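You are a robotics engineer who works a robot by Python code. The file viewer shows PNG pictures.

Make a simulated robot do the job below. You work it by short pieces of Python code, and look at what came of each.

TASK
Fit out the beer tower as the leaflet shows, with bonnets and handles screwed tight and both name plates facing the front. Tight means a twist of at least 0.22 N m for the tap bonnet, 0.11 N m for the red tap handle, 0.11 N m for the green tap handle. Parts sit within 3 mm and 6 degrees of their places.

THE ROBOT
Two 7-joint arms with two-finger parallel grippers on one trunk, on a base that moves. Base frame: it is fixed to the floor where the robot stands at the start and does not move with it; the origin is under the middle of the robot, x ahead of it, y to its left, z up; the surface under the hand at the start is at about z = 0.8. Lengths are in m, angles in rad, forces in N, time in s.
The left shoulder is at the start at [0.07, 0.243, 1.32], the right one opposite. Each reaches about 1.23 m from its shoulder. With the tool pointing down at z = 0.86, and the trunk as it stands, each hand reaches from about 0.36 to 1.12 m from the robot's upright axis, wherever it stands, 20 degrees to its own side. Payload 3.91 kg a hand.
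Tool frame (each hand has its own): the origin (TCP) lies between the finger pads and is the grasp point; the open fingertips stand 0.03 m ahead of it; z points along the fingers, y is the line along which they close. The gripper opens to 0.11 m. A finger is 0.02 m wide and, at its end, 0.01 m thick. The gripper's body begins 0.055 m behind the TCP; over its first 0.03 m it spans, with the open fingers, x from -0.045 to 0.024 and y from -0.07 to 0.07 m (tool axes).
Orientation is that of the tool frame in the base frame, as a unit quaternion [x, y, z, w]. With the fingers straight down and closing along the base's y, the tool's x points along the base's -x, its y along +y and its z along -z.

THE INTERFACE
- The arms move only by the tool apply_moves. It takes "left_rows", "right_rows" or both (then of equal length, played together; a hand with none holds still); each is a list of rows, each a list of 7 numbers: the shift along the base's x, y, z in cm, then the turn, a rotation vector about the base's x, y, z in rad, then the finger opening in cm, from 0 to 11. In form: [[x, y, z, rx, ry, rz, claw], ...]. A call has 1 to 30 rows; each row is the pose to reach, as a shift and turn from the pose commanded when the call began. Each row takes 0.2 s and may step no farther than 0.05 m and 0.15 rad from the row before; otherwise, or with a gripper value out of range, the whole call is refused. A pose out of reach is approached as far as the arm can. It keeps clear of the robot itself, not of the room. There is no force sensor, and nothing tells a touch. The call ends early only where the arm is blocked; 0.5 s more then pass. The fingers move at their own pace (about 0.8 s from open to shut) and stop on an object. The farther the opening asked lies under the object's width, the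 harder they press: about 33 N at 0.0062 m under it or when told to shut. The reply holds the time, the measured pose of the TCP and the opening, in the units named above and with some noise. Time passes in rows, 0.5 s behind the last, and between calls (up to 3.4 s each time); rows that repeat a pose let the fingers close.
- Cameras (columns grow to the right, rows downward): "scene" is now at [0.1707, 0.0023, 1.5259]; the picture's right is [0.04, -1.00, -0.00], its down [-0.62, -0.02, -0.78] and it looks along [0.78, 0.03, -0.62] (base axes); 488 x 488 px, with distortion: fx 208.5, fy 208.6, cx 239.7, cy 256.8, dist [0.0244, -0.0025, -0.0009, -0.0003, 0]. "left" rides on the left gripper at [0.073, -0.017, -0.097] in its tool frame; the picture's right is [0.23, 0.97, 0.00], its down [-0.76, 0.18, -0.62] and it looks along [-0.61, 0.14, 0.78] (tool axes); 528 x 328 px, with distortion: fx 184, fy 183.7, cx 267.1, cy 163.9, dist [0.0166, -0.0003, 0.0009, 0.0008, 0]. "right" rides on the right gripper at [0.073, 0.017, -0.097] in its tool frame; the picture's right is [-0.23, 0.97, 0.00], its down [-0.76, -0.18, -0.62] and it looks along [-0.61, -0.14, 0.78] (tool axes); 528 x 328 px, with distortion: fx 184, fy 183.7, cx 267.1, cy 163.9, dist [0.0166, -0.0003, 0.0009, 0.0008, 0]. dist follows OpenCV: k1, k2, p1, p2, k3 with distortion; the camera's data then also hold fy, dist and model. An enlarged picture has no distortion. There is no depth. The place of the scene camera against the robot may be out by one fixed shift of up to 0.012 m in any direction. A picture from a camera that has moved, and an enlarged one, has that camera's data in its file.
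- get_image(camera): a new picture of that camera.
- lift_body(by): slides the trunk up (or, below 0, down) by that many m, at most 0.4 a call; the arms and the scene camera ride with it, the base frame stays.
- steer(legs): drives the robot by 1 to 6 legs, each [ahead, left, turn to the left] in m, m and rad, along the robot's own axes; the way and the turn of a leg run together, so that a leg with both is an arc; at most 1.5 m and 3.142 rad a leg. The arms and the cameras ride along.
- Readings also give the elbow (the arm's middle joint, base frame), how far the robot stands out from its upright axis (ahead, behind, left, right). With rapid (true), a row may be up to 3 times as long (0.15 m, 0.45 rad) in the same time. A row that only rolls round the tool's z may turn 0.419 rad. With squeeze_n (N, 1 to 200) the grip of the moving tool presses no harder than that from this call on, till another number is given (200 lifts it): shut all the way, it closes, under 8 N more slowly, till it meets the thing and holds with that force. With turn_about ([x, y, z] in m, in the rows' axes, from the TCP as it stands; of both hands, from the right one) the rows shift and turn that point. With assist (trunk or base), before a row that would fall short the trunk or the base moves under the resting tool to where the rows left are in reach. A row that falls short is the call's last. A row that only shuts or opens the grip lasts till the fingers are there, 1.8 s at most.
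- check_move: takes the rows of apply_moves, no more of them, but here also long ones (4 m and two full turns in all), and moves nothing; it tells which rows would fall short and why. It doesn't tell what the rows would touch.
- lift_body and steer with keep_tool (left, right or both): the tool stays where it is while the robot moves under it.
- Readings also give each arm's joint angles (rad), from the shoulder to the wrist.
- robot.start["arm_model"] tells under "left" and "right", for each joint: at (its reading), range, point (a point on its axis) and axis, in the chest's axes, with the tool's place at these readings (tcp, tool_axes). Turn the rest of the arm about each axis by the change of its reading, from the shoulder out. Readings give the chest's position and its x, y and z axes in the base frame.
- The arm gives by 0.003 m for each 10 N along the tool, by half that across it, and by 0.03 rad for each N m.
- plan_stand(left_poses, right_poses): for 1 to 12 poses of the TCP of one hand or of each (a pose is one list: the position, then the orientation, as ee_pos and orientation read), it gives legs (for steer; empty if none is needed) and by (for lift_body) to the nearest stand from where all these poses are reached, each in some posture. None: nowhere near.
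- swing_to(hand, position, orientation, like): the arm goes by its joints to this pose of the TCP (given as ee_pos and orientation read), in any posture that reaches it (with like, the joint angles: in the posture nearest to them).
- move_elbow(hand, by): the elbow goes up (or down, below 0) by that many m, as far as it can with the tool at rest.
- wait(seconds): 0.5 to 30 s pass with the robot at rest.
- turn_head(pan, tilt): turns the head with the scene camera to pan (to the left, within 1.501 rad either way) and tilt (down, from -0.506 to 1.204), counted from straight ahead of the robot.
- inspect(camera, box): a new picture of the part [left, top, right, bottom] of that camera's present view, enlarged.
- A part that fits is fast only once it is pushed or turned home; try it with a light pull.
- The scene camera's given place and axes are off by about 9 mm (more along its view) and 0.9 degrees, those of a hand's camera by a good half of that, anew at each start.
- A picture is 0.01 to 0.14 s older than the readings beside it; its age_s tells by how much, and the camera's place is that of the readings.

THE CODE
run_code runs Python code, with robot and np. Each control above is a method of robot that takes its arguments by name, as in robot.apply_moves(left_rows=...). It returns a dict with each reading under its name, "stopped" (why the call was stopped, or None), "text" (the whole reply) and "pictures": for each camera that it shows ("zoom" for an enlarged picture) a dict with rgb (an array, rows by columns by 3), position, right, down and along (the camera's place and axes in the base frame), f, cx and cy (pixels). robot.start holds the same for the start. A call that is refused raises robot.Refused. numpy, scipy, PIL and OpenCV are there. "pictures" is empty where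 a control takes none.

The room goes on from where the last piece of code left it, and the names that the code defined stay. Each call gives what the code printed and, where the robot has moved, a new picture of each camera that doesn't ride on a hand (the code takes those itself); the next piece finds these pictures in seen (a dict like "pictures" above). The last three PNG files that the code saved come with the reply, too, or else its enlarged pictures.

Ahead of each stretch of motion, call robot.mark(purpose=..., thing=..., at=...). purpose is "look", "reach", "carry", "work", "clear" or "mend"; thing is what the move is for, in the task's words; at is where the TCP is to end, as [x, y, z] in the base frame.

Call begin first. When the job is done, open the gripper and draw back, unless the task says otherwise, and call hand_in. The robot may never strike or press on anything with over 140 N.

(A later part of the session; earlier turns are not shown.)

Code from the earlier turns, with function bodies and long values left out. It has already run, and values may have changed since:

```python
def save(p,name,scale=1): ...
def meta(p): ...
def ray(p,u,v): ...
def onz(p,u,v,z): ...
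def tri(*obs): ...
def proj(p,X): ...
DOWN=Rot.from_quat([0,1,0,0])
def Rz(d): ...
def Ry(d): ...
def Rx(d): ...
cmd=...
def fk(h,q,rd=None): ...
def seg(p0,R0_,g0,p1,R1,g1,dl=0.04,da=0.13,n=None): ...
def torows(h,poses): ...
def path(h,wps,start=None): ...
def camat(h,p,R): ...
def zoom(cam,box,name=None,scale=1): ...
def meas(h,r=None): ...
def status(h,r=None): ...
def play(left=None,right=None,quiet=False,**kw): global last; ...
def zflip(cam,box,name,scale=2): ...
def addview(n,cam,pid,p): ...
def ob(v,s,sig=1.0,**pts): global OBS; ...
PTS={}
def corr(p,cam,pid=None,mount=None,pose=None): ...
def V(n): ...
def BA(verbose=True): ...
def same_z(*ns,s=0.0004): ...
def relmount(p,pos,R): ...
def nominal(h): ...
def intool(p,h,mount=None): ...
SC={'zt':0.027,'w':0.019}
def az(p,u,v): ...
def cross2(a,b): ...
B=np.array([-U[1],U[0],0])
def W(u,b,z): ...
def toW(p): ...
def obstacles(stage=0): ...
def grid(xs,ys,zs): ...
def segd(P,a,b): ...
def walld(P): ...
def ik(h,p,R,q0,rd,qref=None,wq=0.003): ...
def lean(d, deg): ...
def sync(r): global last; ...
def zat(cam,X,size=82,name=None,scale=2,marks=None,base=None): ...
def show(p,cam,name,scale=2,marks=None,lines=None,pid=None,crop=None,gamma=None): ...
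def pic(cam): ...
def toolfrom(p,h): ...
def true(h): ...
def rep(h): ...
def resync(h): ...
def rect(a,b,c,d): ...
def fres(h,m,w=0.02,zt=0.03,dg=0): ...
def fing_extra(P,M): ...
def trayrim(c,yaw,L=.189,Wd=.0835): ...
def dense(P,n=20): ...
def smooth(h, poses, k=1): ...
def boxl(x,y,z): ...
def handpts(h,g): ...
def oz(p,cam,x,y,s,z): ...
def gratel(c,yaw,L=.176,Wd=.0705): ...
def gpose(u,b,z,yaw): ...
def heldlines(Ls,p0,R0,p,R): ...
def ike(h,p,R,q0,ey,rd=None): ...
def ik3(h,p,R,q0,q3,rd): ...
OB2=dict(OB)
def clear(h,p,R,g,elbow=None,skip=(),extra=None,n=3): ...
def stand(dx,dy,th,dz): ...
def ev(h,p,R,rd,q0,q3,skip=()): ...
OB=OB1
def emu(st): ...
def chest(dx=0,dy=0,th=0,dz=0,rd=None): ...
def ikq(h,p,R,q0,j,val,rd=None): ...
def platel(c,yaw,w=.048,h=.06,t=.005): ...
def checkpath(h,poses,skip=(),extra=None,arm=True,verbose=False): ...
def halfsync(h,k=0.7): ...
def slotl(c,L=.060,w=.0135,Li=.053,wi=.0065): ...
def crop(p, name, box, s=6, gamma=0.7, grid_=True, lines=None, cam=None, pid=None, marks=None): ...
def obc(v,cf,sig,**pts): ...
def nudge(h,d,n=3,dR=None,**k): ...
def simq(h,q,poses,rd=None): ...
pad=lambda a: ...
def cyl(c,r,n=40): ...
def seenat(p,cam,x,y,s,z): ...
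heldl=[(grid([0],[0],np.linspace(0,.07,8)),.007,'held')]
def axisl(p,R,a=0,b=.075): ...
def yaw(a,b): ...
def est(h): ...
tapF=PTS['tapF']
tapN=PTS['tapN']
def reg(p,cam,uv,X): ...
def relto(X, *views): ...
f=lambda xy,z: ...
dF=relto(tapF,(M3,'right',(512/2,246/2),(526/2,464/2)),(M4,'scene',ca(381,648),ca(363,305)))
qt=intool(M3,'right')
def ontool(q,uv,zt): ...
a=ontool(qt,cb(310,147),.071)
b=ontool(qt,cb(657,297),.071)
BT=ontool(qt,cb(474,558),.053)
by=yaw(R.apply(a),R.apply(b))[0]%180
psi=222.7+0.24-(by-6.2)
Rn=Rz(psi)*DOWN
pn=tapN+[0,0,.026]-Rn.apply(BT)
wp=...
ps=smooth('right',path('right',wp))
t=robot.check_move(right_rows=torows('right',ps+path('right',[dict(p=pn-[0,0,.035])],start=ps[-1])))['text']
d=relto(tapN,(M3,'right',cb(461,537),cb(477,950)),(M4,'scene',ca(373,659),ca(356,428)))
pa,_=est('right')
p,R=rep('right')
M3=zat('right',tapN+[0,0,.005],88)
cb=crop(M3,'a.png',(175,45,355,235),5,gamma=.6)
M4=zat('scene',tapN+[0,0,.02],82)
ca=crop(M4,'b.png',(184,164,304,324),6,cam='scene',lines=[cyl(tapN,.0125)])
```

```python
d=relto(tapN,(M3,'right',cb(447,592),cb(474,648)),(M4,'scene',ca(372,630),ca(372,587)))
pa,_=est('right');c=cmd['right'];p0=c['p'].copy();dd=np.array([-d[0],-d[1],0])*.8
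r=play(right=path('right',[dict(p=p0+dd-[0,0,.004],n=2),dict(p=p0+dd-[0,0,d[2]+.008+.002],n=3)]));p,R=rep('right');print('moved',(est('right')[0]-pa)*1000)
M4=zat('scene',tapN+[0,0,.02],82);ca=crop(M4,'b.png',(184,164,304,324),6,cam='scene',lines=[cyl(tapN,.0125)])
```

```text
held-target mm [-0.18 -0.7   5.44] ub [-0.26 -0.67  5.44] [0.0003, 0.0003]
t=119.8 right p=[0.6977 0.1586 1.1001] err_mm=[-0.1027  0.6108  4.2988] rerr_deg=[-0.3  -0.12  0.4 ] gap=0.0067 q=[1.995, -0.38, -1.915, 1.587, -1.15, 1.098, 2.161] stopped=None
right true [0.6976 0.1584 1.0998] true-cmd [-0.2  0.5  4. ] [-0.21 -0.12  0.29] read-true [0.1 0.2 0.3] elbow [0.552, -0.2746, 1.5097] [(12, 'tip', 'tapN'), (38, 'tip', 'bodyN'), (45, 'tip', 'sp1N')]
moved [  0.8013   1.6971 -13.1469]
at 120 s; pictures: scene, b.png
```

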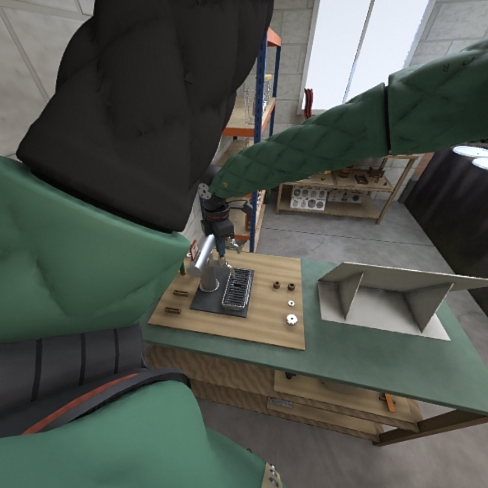

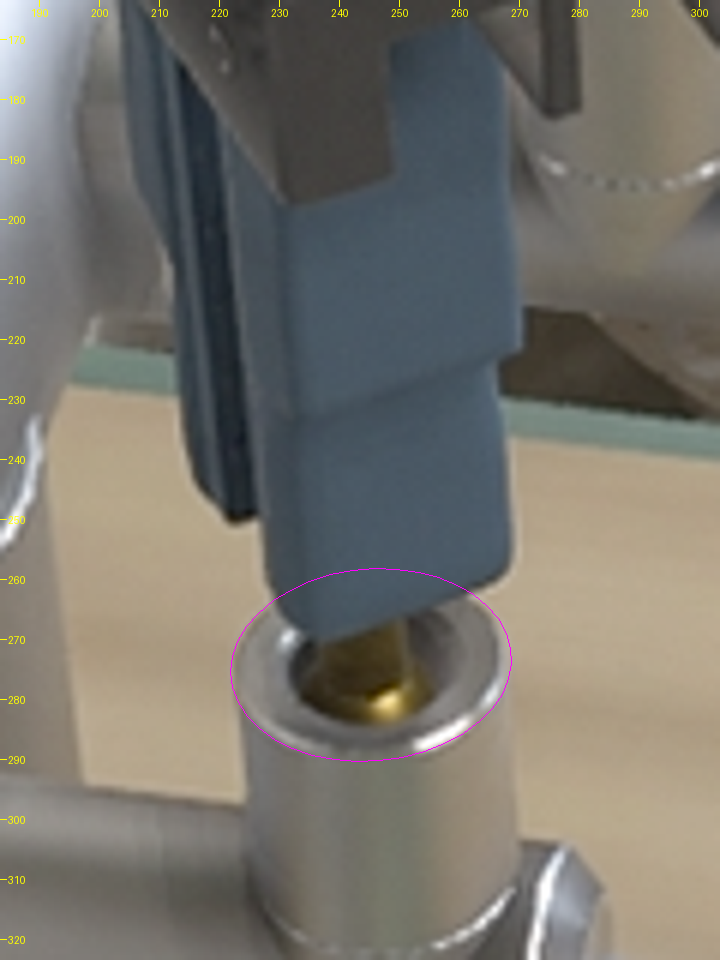

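```python
c=cmd['right'];p0=c['p'].copy();OB.pop('lev2',None);OB['cup2']=(PTS['lev2']-[0,0,.06],PTS['lev2']-[0,0,.05],.014)
robot.mark(purpose='clear',thing='tap lever',at=(p0+[0,0,.045]).tolist())
r=play(right=path('right',[dict(p=p0+[0,0,.004],n=1),dict(g=2.6,n=1),dict(p=p0+[0,0,.047],dl=.022)]));rep('right')
M3=zat('right',tapN+[0,0,.02],88);show(M3,'right','a.png',2,lines=[np.array([tapN-[0,0,.008],tapN+[0,0,.041]])],gamma=.7)
M4=zat('scene',tapN+[0,0,.02],82);ca=crop(M4,'b.png',(184,164,304,324),6,cam='scene',lines=[cyl(tapN,.0125),np.array([tapN-[0,0,.008],tapN+[0,0,.041]])])
OB['leverN']=OB2['leverN'];halfsync('right')
w=PTS['w1'];pg=w+[0,0,.022];Rl=Rz(133)*DOWN
wpR=[dict(p=tapN-0.08*B+[0,0,.085],g=3.8),dict(p=pg+[0,0.02,.13],R=Rl),dict(p=pg+[0,0,.045],dl=.03),dict(p=pg+[0,0,.03],n=1)]
psR=smooth('right',path('right',wpR));checkpath('right',psR+[(pg,Rl,3.8)])
print(robot.check_move(right_rows=torows('right',psR+[(pg,Rl,3.8)]))['text'])
```

```text
t=121.4 right p=[0.7005 0.1602 1.1439] err_mm=[2.6973 2.2108 1.0988] rerr_deg=[-0.11  0.05  0.29] gap=0.0256 q=[2.03, -0.36, -1.862, 1.581, -1.112, 1.147, 2.143] stopped=None
right true [0.6983 0.1619 1.1444] true-cmd [0.5 3.9 1.6] [-0.2   0.12  0.27] read-true [ 2.2 -1.7 -0.5] elbow [0.5474, -0.281, 1.5329] [(51, 'tip', 'plateN'), (56, 'tip', 'tapN'), (67, 'finger', 'plateN')]
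rows 14 clear [(12, 'tip', 'leverN', 0), (23, 'forearm', 'leaf', 13), (37, 'cam', 'leaf', 9), (38, 'tip', 'cup2', 13), (39, 'finger', 'cup2', 13), (48, 'finger', 'leverN', 0)] q_end [ 1.7  -0.12 -2.28  1.61 -1.44  0.84  2.01] elbow [ 0.58 -0.43  1.36] elbow-wall 0.866
every row is in reach
at 121 s; pictures: scene, a.png, b.png
```

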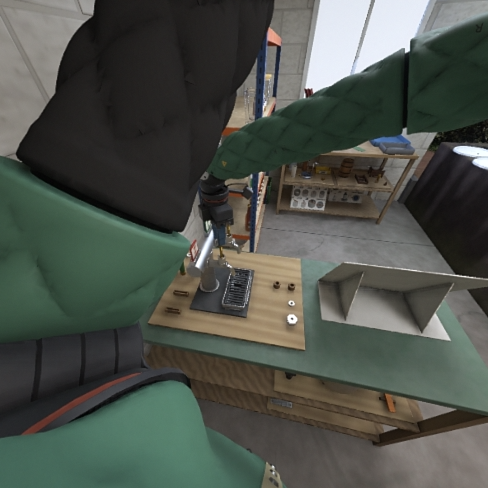

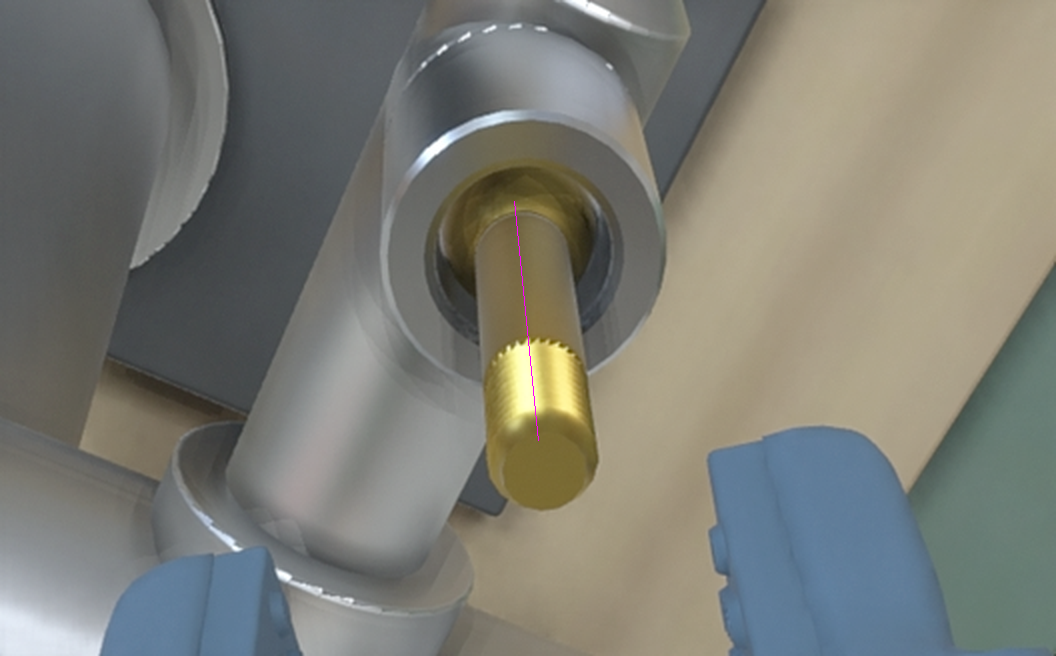

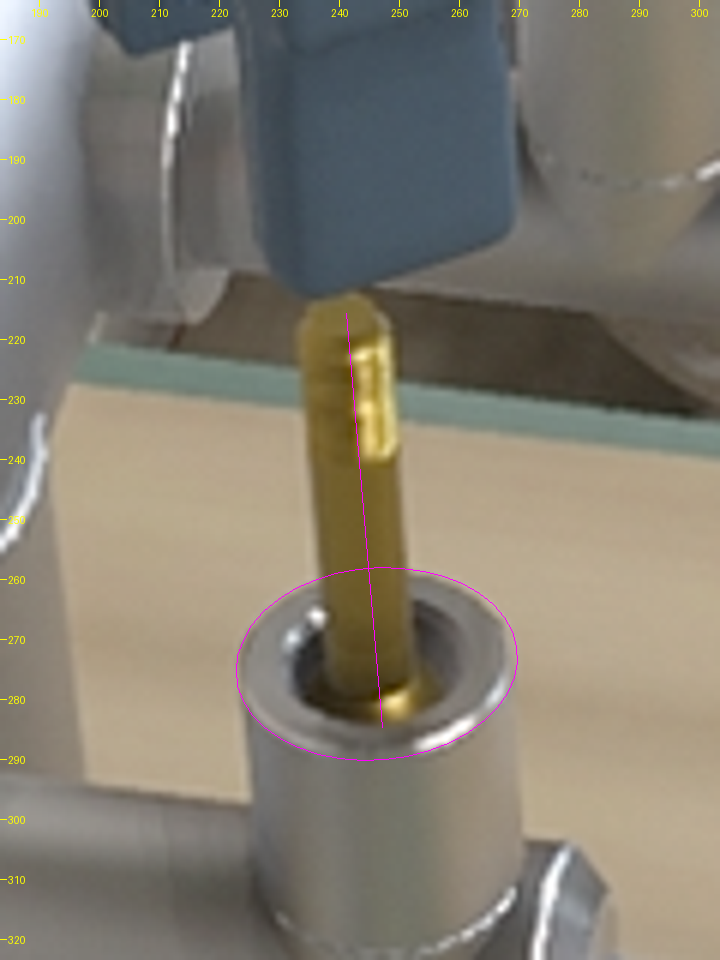

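```python
dN=relto(tapN,(M3,'right',(524/2,250/2),(544/2,473/2)),(M4,'scene',ca(376,664),ca(343,315)))
robot.mark(purpose='reach',thing='washer',at=pg.tolist())
r=play(right=psR);rep('right')
checkpath('right',path('right',[dict(p=pg)]))
M1=zat('right',w,88);cb=crop(M1,'a.png',(164,64,364,264),4,cam='right',lines=[cyl(w,.0105),cyl(w,.0045),cyl(w-[0,0,.008],.0105)],gamma=1)
M4=zat('scene',w,82);ca=crop(M4,'b.png',(164,124,324,324),5,cam='scene',lines=[cyl(w,.0105),cyl(w-[0,0,.008],.0105)],gamma=1)
```

```text
held-target mm [-0.26  0.45 41.3 ] ub [-0.21  0.47 41.3 ] [0.0003, 0.0003]
t=124.4 right p=[ 0.7507 -0.0998  0.8741] err_mm=[-1.2687 -3.4518  1.6864] rerr_deg=[0.05 0.11 0.08] gap=0.0379 q=[1.733, -0.101, -2.246, 1.641, -1.428, 0.876, 2.009] stopped=None
right true [ 0.7498 -0.1003  0.8735] true-cmd [-2.2 -4.   1. ] [-0.06  0.19 -0.03] read-true [0.9 0.5 0.6] elbow [0.5618, -0.4468, 1.386] [(34, 'forearm', 'leaf'), (43, 'tip', 'cup2'), (56, 'ball', 'leaf')]
rows 1 clear [(22, 'forearm', 'leaf', 0), (38, 'tip', 'cup2', 0), (39, 'finger', 'cup2', 0)] q_end [ 1.69 -0.12 -2.27  1.61 -1.45  0.86  2.02] elbow [ 0.58 -0.44  1.36] elbow-wall 1.0
at 124 s; pictures: scene, a.png, b.png
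```

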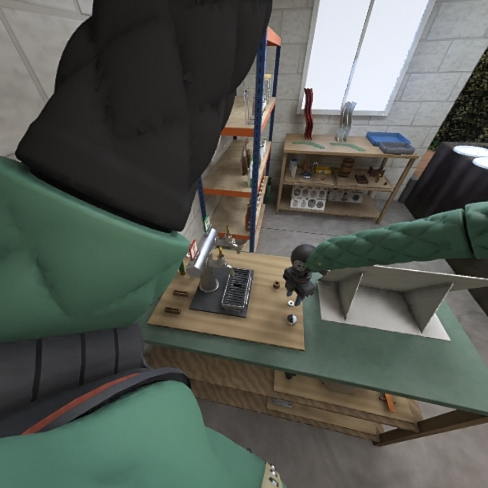

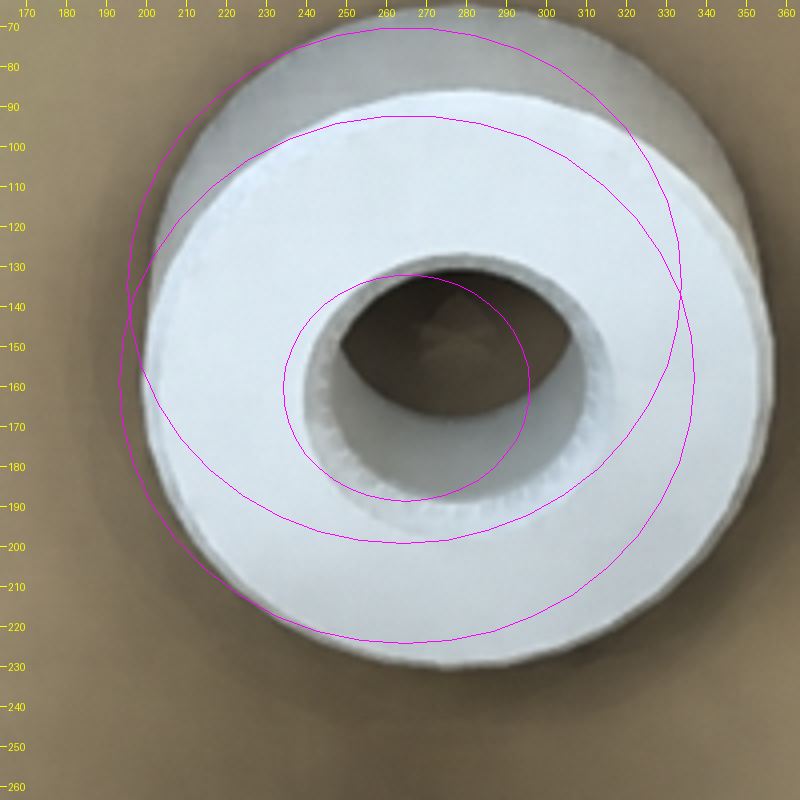

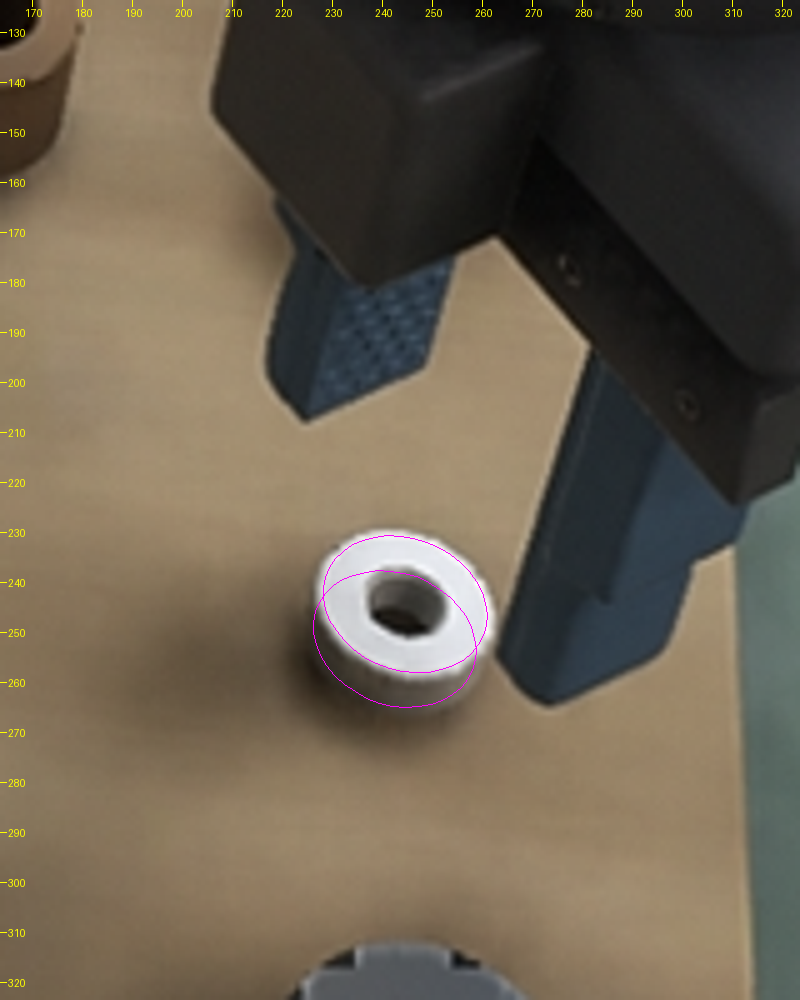

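```python
X=onz(corr(M1,'right'),*cb(457,383),w[2]);print(X-w,w,SC)
resync('right');pg=X+[0,0,-.008+.0012+SC['zt']]
r=play(right=path('right',[dict(p=pg+[0,0,.008],R=Rl,g=3.4,n=2),dict(p=pg,n=2),dict(g=0,n=1)]));p0,R0_=rep('right')
M1=zat('right',w,88);cb=crop(M1,'a.png',(124,24,404,304),3,gamma=1)
M4=zat('scene',w,82);ca=crop(M4,'b.png',(164,124,324,324),5,gamma=.8)
```

```text
[-0.0014 -0.0012  0.    ] [ 0.752  -0.0963  0.8204] {'zt': np.float64(0.029228032577452233), 'w': np.float64(0.01951591954091856), 'dg': np.float64(0.002011507188696764)}
t=126.2 right p=[ 0.7524 -0.0963  0.843 ] err_mm=[1.8767 1.2075 0.1583] rerr_deg=[ 0.06 -0.15 -0.03] gap=0.0208 q=[1.676, -0.108, -2.251, 1.604, -1.48, 0.874, 2.021] stopped=None
right true [ 0.7534 -0.096   0.8438] true-cmd [2.9 1.5 1. ] [-0.01 -0.22  0.11] read-true [-1.  -0.3 -0.8] elbow [0.5621, -0.4419, 1.3574] [(23, 'forearm', 'leaf'), (50, 'tip', 'cup2'), (51, 'finger', 'cup2')]
at 126 s; pictures: scene, a.png, b.png
```

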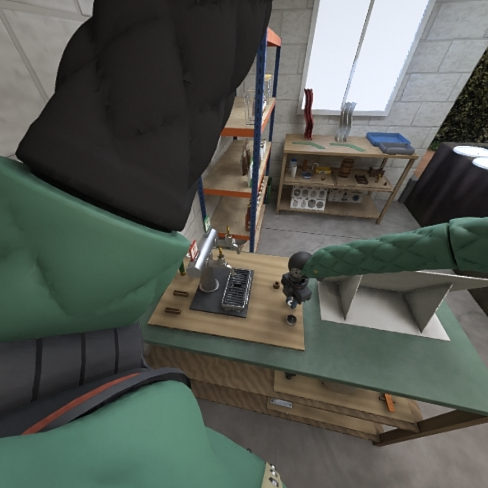

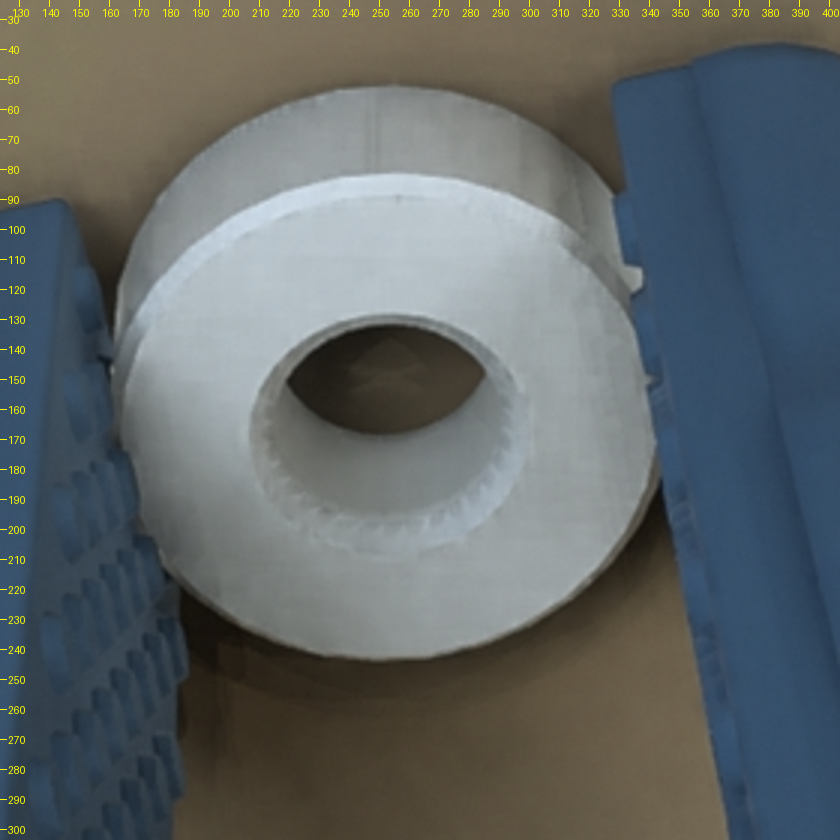

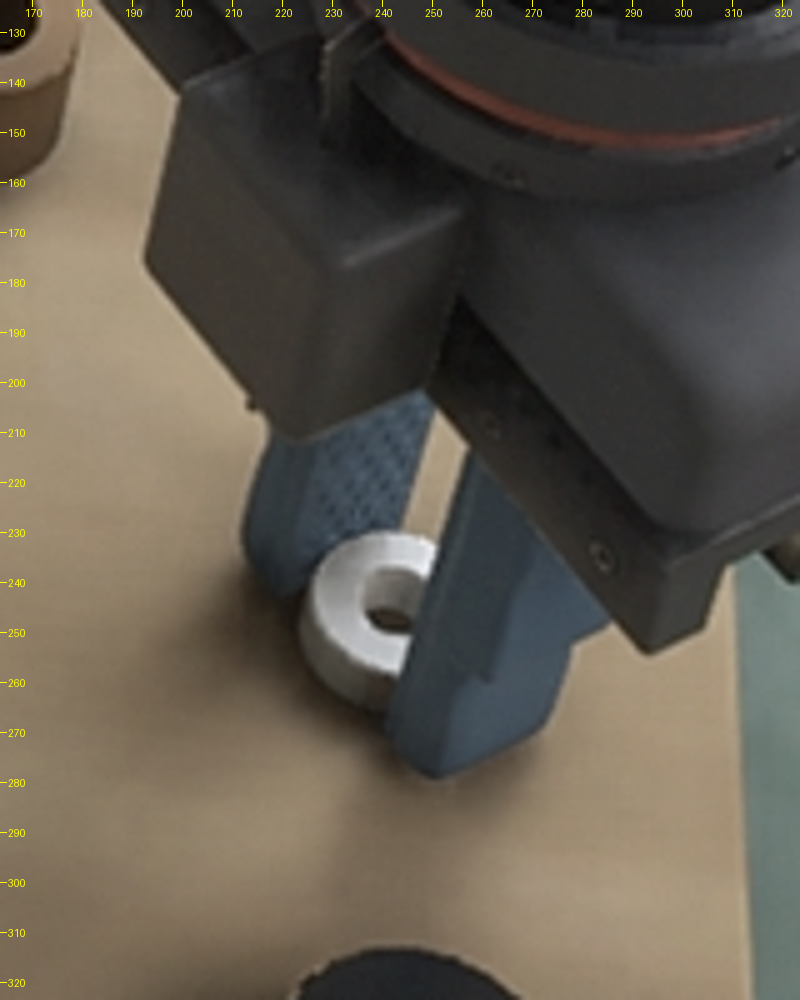

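```python
pe,Re=est('right');zt_=pe[2]-w[2]
WT=ontool(intool(M1,'right'),cb(390,430),zt_);print(WT)
cmd['right']['p']=0.5*(cmd['right']['p']+pe);cmd['right']['R']=Re
stemN=tapN+dN;stemF=tapF+dF
pn=stemN+[0,0,.008+.007]-Rl.apply(WT)
robot.mark(purpose='carry',thing='washer',at=(tapN+[0,0,.008+WT[2]]).tolist())
wp=[dict(p=pg+[0,0,.04],dl=.02),dict(p=[.73,-.02,1.04]),dict(p=pn-0.05*B+[0,0,.018],R=Rl),dict(p=pn+[0,0,.005],n=2),dict(p=pn,n=1)]
ps=smooth('right',path('right',wp));checkpath('right',ps)
r=play(right=ps);p,R=rep('right')
M3=zat('right',stemN-[0,0,.015],100);cb=crop(M3,'a.png',(164,10,364,328),3,gamma=.8)
M4=zat('scene',tapN+[0,0,.03],82);ca=crop(M4,'b.png',(184,154,304,334),6,cam='scene',lines=[cyl(tapN,.0125)])
```

```text
[-0.0002  0.0001  0.0226]
rows 15 clear [(6, 'tip', 'leverN', 14), (29, 'forearm', 'leaf', 0), (39, 'finger', 'leverN', 14), (45, 'tip', 'tapN', 14), (48, 'cam', 'leaf', 3), (53, 'tip', 'cup2', 0)] q_end [ 1.99 -0.35 -1.85  1.59 -1.16  1.16  2.17] elbow [ 0.56 -0.29  1.51] elbow-wall 0.852
t=129.8 right p=[0.6991 0.1558 1.1333] err_mm=[ 0.6197 -1.4904  0.1631] rerr_deg=[ 0.06 -0.15 -0.03] gap=0.0208 q=[1.99, -0.349, -1.854, 1.59, -1.166, 1.159, 2.173] stopped=None
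right true [0.6999 0.1586 1.133 ] true-cmd [ 1.4  1.3 -0.2] [-0.02 -0.19  0.08] read-true [-0.8 -2.8  0.3] elbow [0.5519, -0.2891, 1.5163] [(6, 'tip', 'leverN'), (39, 'finger', 'leverN'), (45, 'tip', 'tapN')]
at 130 s; pictures: scene, a.png, b.png
```

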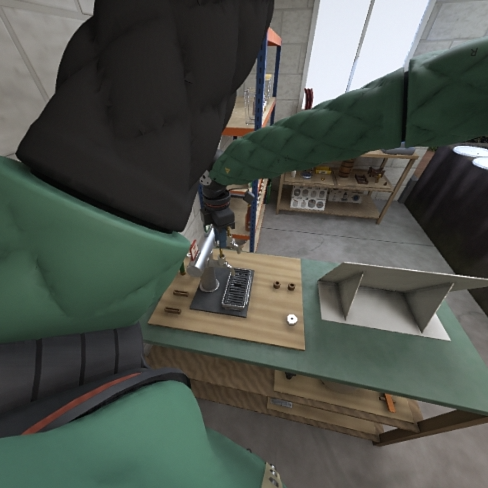

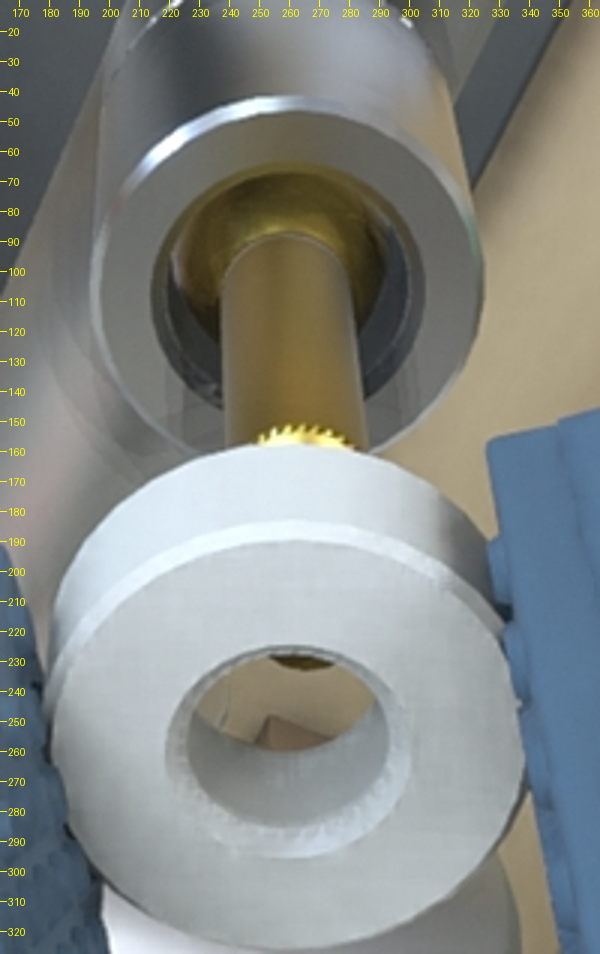

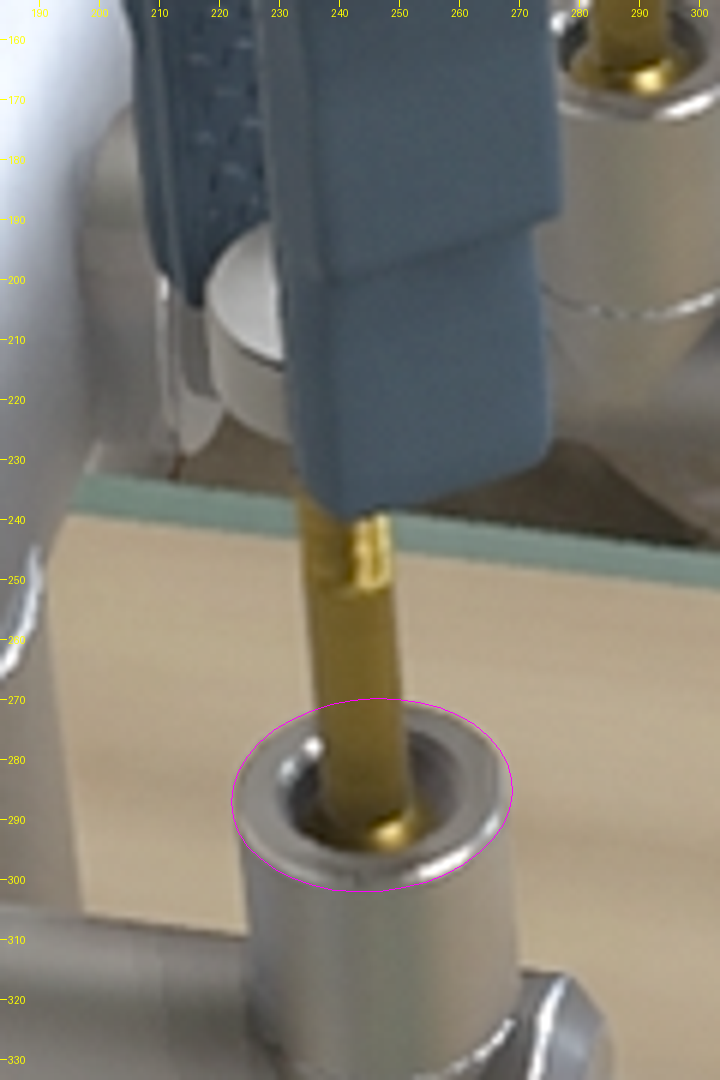

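```python
def handreg(p,h,uv,X):
    # tool pose such that the landmark X falls on uv; height from the readings
    pt,Rt=toolfrom(p,h);pe,_=est(h);q=corr(p,h);dz=pe[2]-pt[2];q['position']=q['position']+[0,0,dz]
    e=X-onz(q,*uv,X[2]);q['position']=q['position']+e
    return pt+e+[0,0,dz],Rt,q
pt,Rt,q=handreg(M3,'right',cb(288,293),tapN)
WT=ontool(intool(M3,'right'),cb(289,751),WT[2]);wc=pt+Rt.apply(WT);d=wc-stemN;print(WT,d*1000,pt-est('right')[0])
ca=crop(M4,'b.png',(184,154,304,334),6,cam='scene',lines=[cyl(tapN,.012),cyl(wc-[0,0,.0007],.0115),cyl(wc-[0,0,.0073],.0115),cyl(stemN-[0,0,.016],.004)])
```

```text
[-0.0003  0.      0.0226] [ 2.0418 -0.3123 14.5879] [ 0.001  -0.0004  0.    ]
at 130 s; pictures: b.png
```

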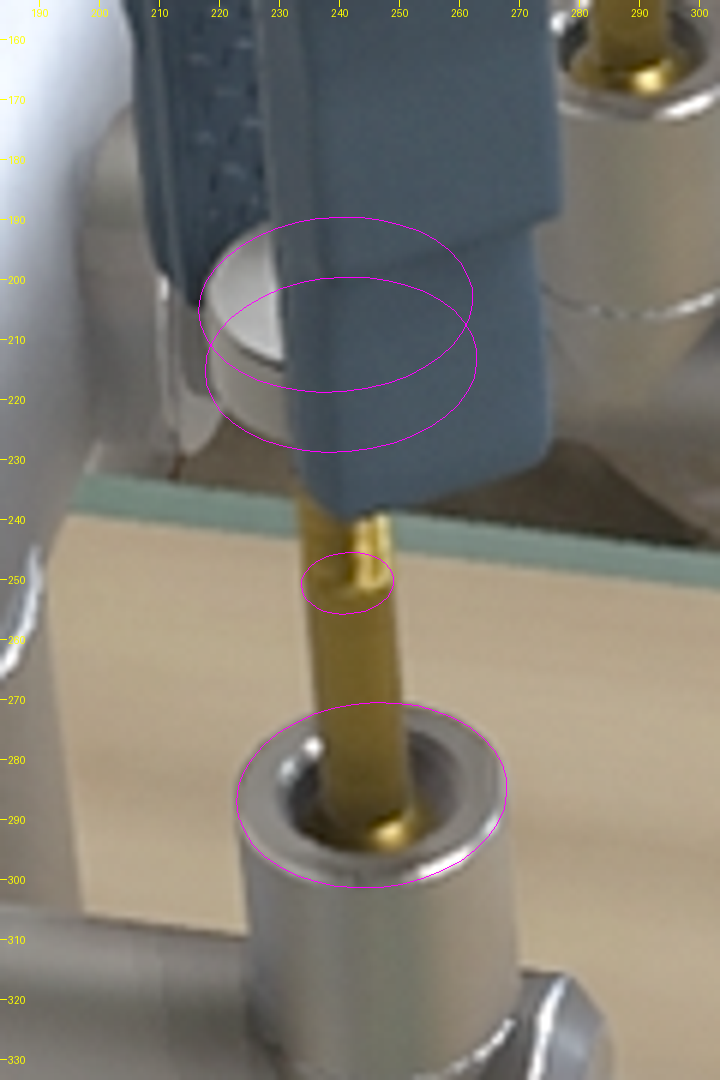

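```python
nudge('right',[-.0021,.0004,-.006],n=3);rep('right')
M3=zat('right',stemN-[0,0,.015],100);cb=crop(M3,'a.png',(164,10,364,328),3,gamma=.8)
M4=zat('scene',tapN+[0,0,.03],82);ca=crop(M4,'b.png',(184,154,304,334),6,cam='scene',lines=[cyl(tapN,.012)])
```

```text
t=130.8 right p=[0.6988 0.1573 1.1273] err_mm=[ 2.4197 -0.3904  0.1631] rerr_deg=[ 0.06 -0.15 -0.03] gap=0.0208 q=[1.984, -0.351, -1.861, 1.595, -1.171, 1.15, 2.18] stopped=None
right true [0.6979 0.1579 1.126 ] true-cmd [ 1.5  0.2 -1.2] [ 0.08 -0.2   0.06] read-true [ 0.9 -0.6  1.3] elbow [0.5525, -0.2892, 1.5092] [(5, 'tip', 'leverN'), (32, 'finger', 'leverN'), (38, 'tip', 'tapN')]
at 131 s; pictures: scene, a.png, b.png
```

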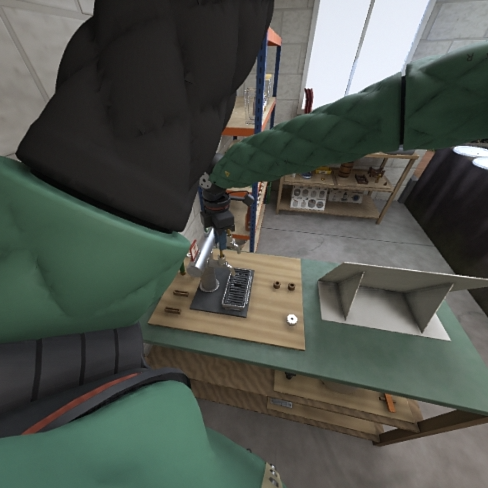

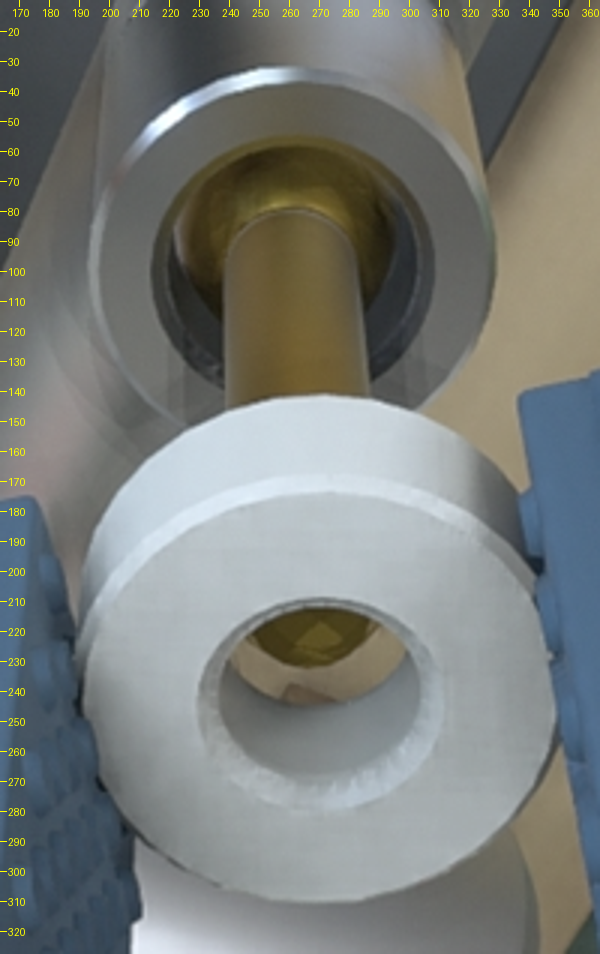

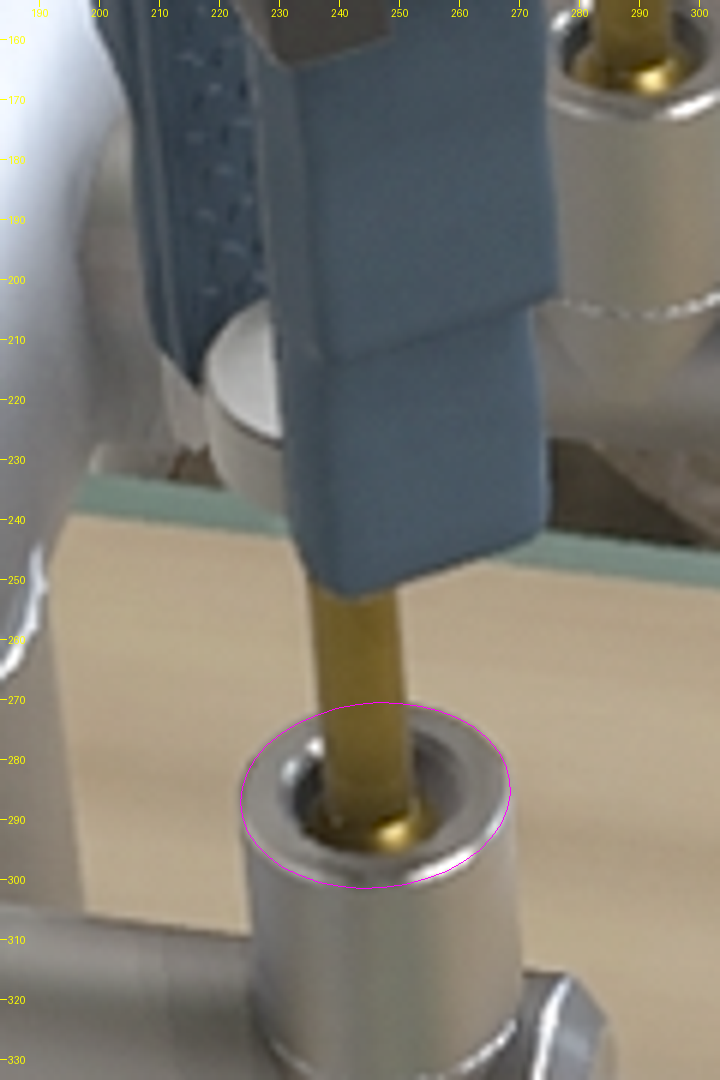

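```python
pt,Rt,q=handreg(M3,'right',cb(292,270),tapN)
wc=pt+Rt.apply(WT);d=wc-stemN;print(d*1000)
c=cmd['right'];p0=c['p'].copy();dz=wc[2]-0.008-tapN[2];dd=np.array([-d[0],-d[1],0])*.7
r=play(right=path('right',[dict(p=p0+dd-[0,0,.008],n=3)]));rep('right')
M3=zat('right',stemN-[0,0,.015],100);cb=crop(M3,'a.png',(164,10,364,328),3,gamma=.8)
```

```text
[-0.1458 -0.3403  8.0926]
t=131.7 right p=[0.6967 0.1592 1.116 ] err_mm=[ 0.2176  1.2714 -3.1369] rerr_deg=[ 0.06 -0.15 -0.03] gap=0.0208 q=[1.977, -0.358, -1.871, 1.595, -1.178, 1.141, 2.185] stopped=None
right true [0.6963 0.1586 1.1175] true-cmd [-0.2  0.7 -1.6] [ 0.01 -0.14  0.01] read-true [ 0.4  0.6 -1.5] elbow [0.5541, -0.285, 1.507] [(3, 'tip', 'leverN'), (24, 'finger', 'leverN'), (29, 'tip', 'tapN')]
at 132 s; pictures: scene, a.png
```

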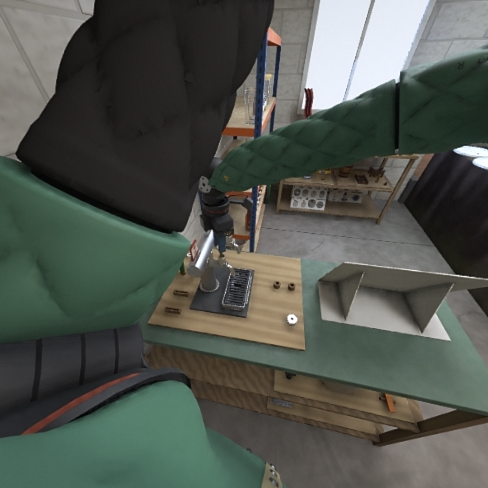

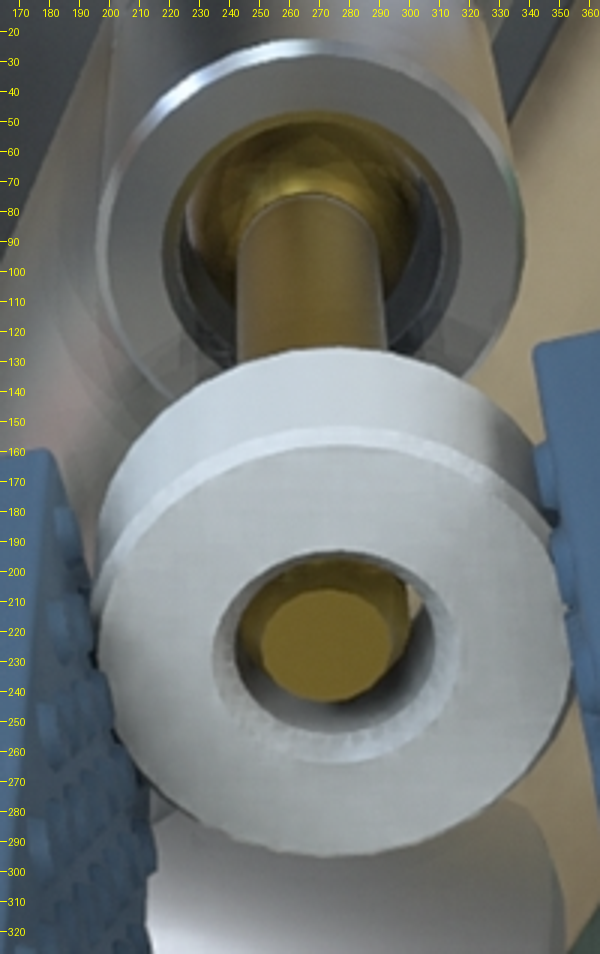

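```python
pe,Re=est('right');rem=pe[2]-WT[2]-0.008-tapN[2];print(rem)
c=cmd['right'];p0=c['p'].copy();dd=np.array([.0005,.0002,0])
r=play(right=path('right',[dict(p=p0+dd-[0,0,rem-.004],n=3),dict(p=p0+dd-[0,0,rem+.001],n=2)]));rep('right')
M3=zat('right',tapN+[0,0,.015],100);cb=crop(M3,'a.png',(144,0,384,328),3,gamma=.8)
M4=zat('scene',tapN+[0,0,.03],82);ca=crop(M4,'b.png',(184,154,304,334),6,cam='scene',lines=[cyl(tapN,.012)])
```

```text
0.03151999631129487
t=133.0 right p=[0.6995 0.1563 1.0861] err_mm=[ 2.5176 -1.8286 -0.5169] rerr_deg=[ 0.06 -0.15 -0.03] gap=0.0208 q=[1.946, -0.374, -1.909, 1.588, -1.203, 1.11, 2.19] stopped=None
right true [0.6985 0.1582 1.0847] true-cmd [ 1.5  0.1 -2. ] [ 0.01 -0.24  0.08] read-true [ 1.  -1.9  1.4] elbow [0.5595, -0.2815, 1.4903] [(-1, 'tip', 'tapN'), (5, 'tip', 'leverN'), (6, 'finger', 'leverN')]
at 133 s; pictures: scene, a.png, b.png
```

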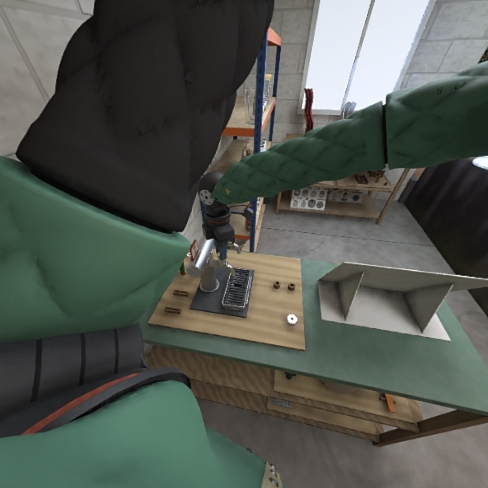

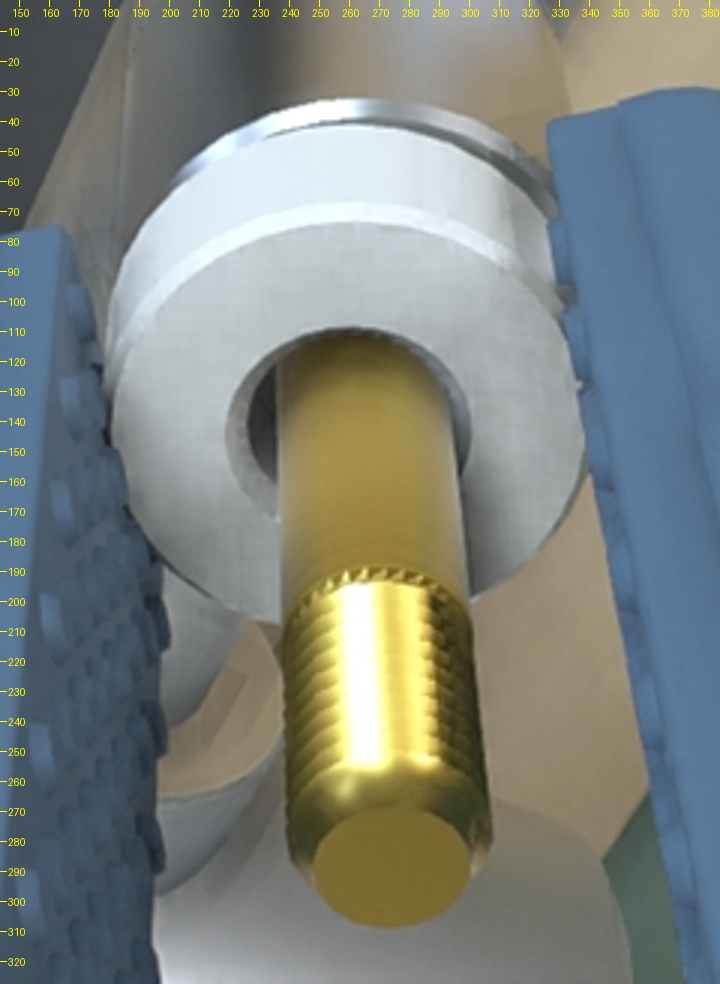

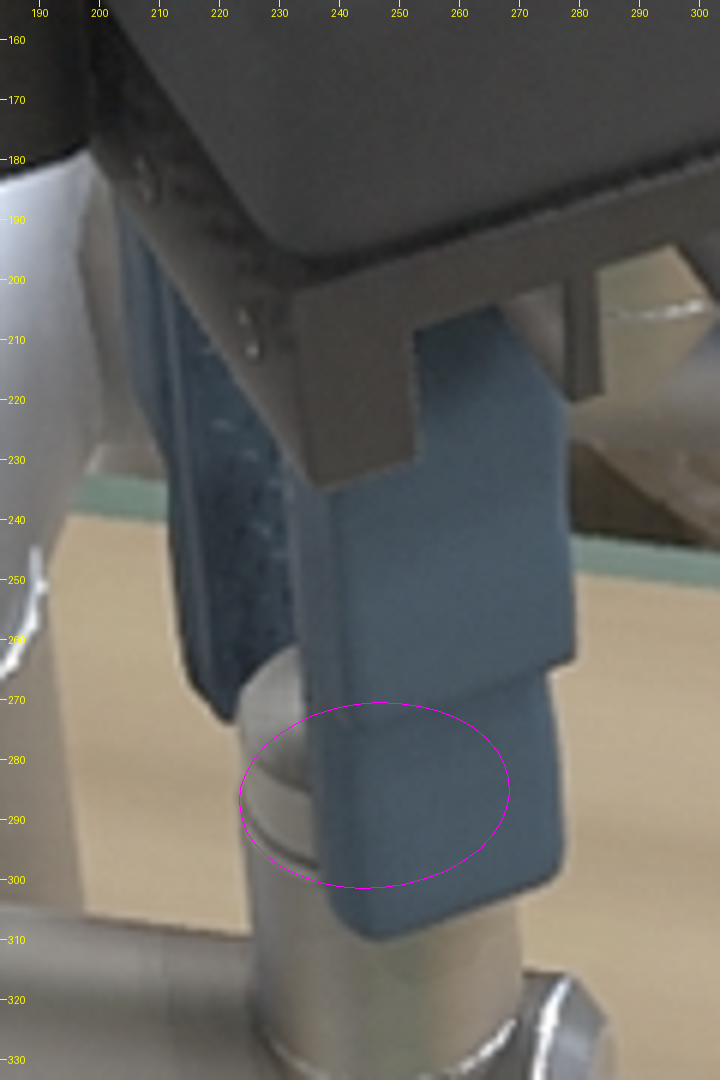

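```python
c=cmd['right'];p0=c['p'].copy()
robot.mark(purpose='clear',thing='washer',at=(p0+[0,0,.06]).tolist())
r=play(right=path('right',[dict(g=3.6,n=1),dict(p=p0+[0,0,.06],dl=.022)]));rep('right')
M3=zat('right',tapN+[0,0,.02],88);show(M3,'right','a.png',2,gamma=.9)
halfsync('right')
b=PTS['b1'];pgb=b+[0,0,.012]
robot.mark(purpose='reach',thing='tap bonnet',at=pgb.tolist())
wpR=[dict(p=tapN-0.08*B+[0,0,.085],g=5.2),dict(p=pgb+[0,0.01,.12],R=Rl),dict(p=pgb+[0,0,.055],dl=.03),dict(p=pgb+[0,0,.04],n=1)]
psR=smooth('right',path('right',wpR));checkpath('right',psR+[(pgb,Rl,5.2)])
r=play(right=psR);rep('right')
M1=zat('right',b,100);cb=crop(M1,'b.png',(124,14,404,314),3,cam='right',lines=[cyl(b,.018),cyl(b,.005),cyl(b-[0,0,.02],.018)],gamma=.8)
M4=zat('scene',W(0,.06,1.07),82);show(M4,'scene','c.png',2,gamma=.8)
```

```text
t=134.7 right p=[0.6978 0.1589 1.1468] err_mm=[0.8176 0.7714 0.1831] rerr_deg=[ 0.06 -0.15 -0.03] gap=0.036 q=[2.002, -0.346, -1.838, 1.588, -1.152, 1.175, 2.171] stopped=None
right true [0.6976 0.1599 1.1467] true-cmd [0.6 1.8 0. ] [ 0.03 -0.12  0.07] read-true [ 0.2 -1.   0.1] elbow [0.5501, -0.2913, 1.5194] [(21, 'tip', 'leverN'), (51, 'tip', 'plateN'), (55, 'finger', 'leverN')]
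rows 15 clear [(15, 'tip', 'leverN', 0), (34, 'cam', 'leaf', 10), (50, 'finger', 'leverN', 0), (54, 'cable', 'leaf', 10), (56, 'tip', 'tapN', 0), (67, 'forearm', 'leaf', 14)] q_end [ 1.72 -0.07 -2.28  1.8  -1.58  0.83  2.19] elbow [ 0.57 -0.46  1.37] elbow-wall 0.875
t=138.0 right p=[ 0.678  -0.1062  0.8851] err_mm=[ 0.9305 -2.0679 -0.2637] rerr_deg=[-0.06  0.15  0.08] gap=0.0517 q=[1.782, -0.058, -2.251, 1.836, -1.532, 0.852, 2.18] stopped=None
right true [ 0.6763 -0.1065  0.8844] true-cmd [-0.7 -2.4 -0.9] [-0.11 -0.05  0.16] read-true [1.7 0.3 0.7] elbow [0.5481, -0.4631, 1.4079] [(67, 'cam', 'leaf'), (71, 'cable', 'leaf'), (78, 'forearm', 'leaf')]
at 138 s; pictures: scene, a.png, b.png, c.png
```

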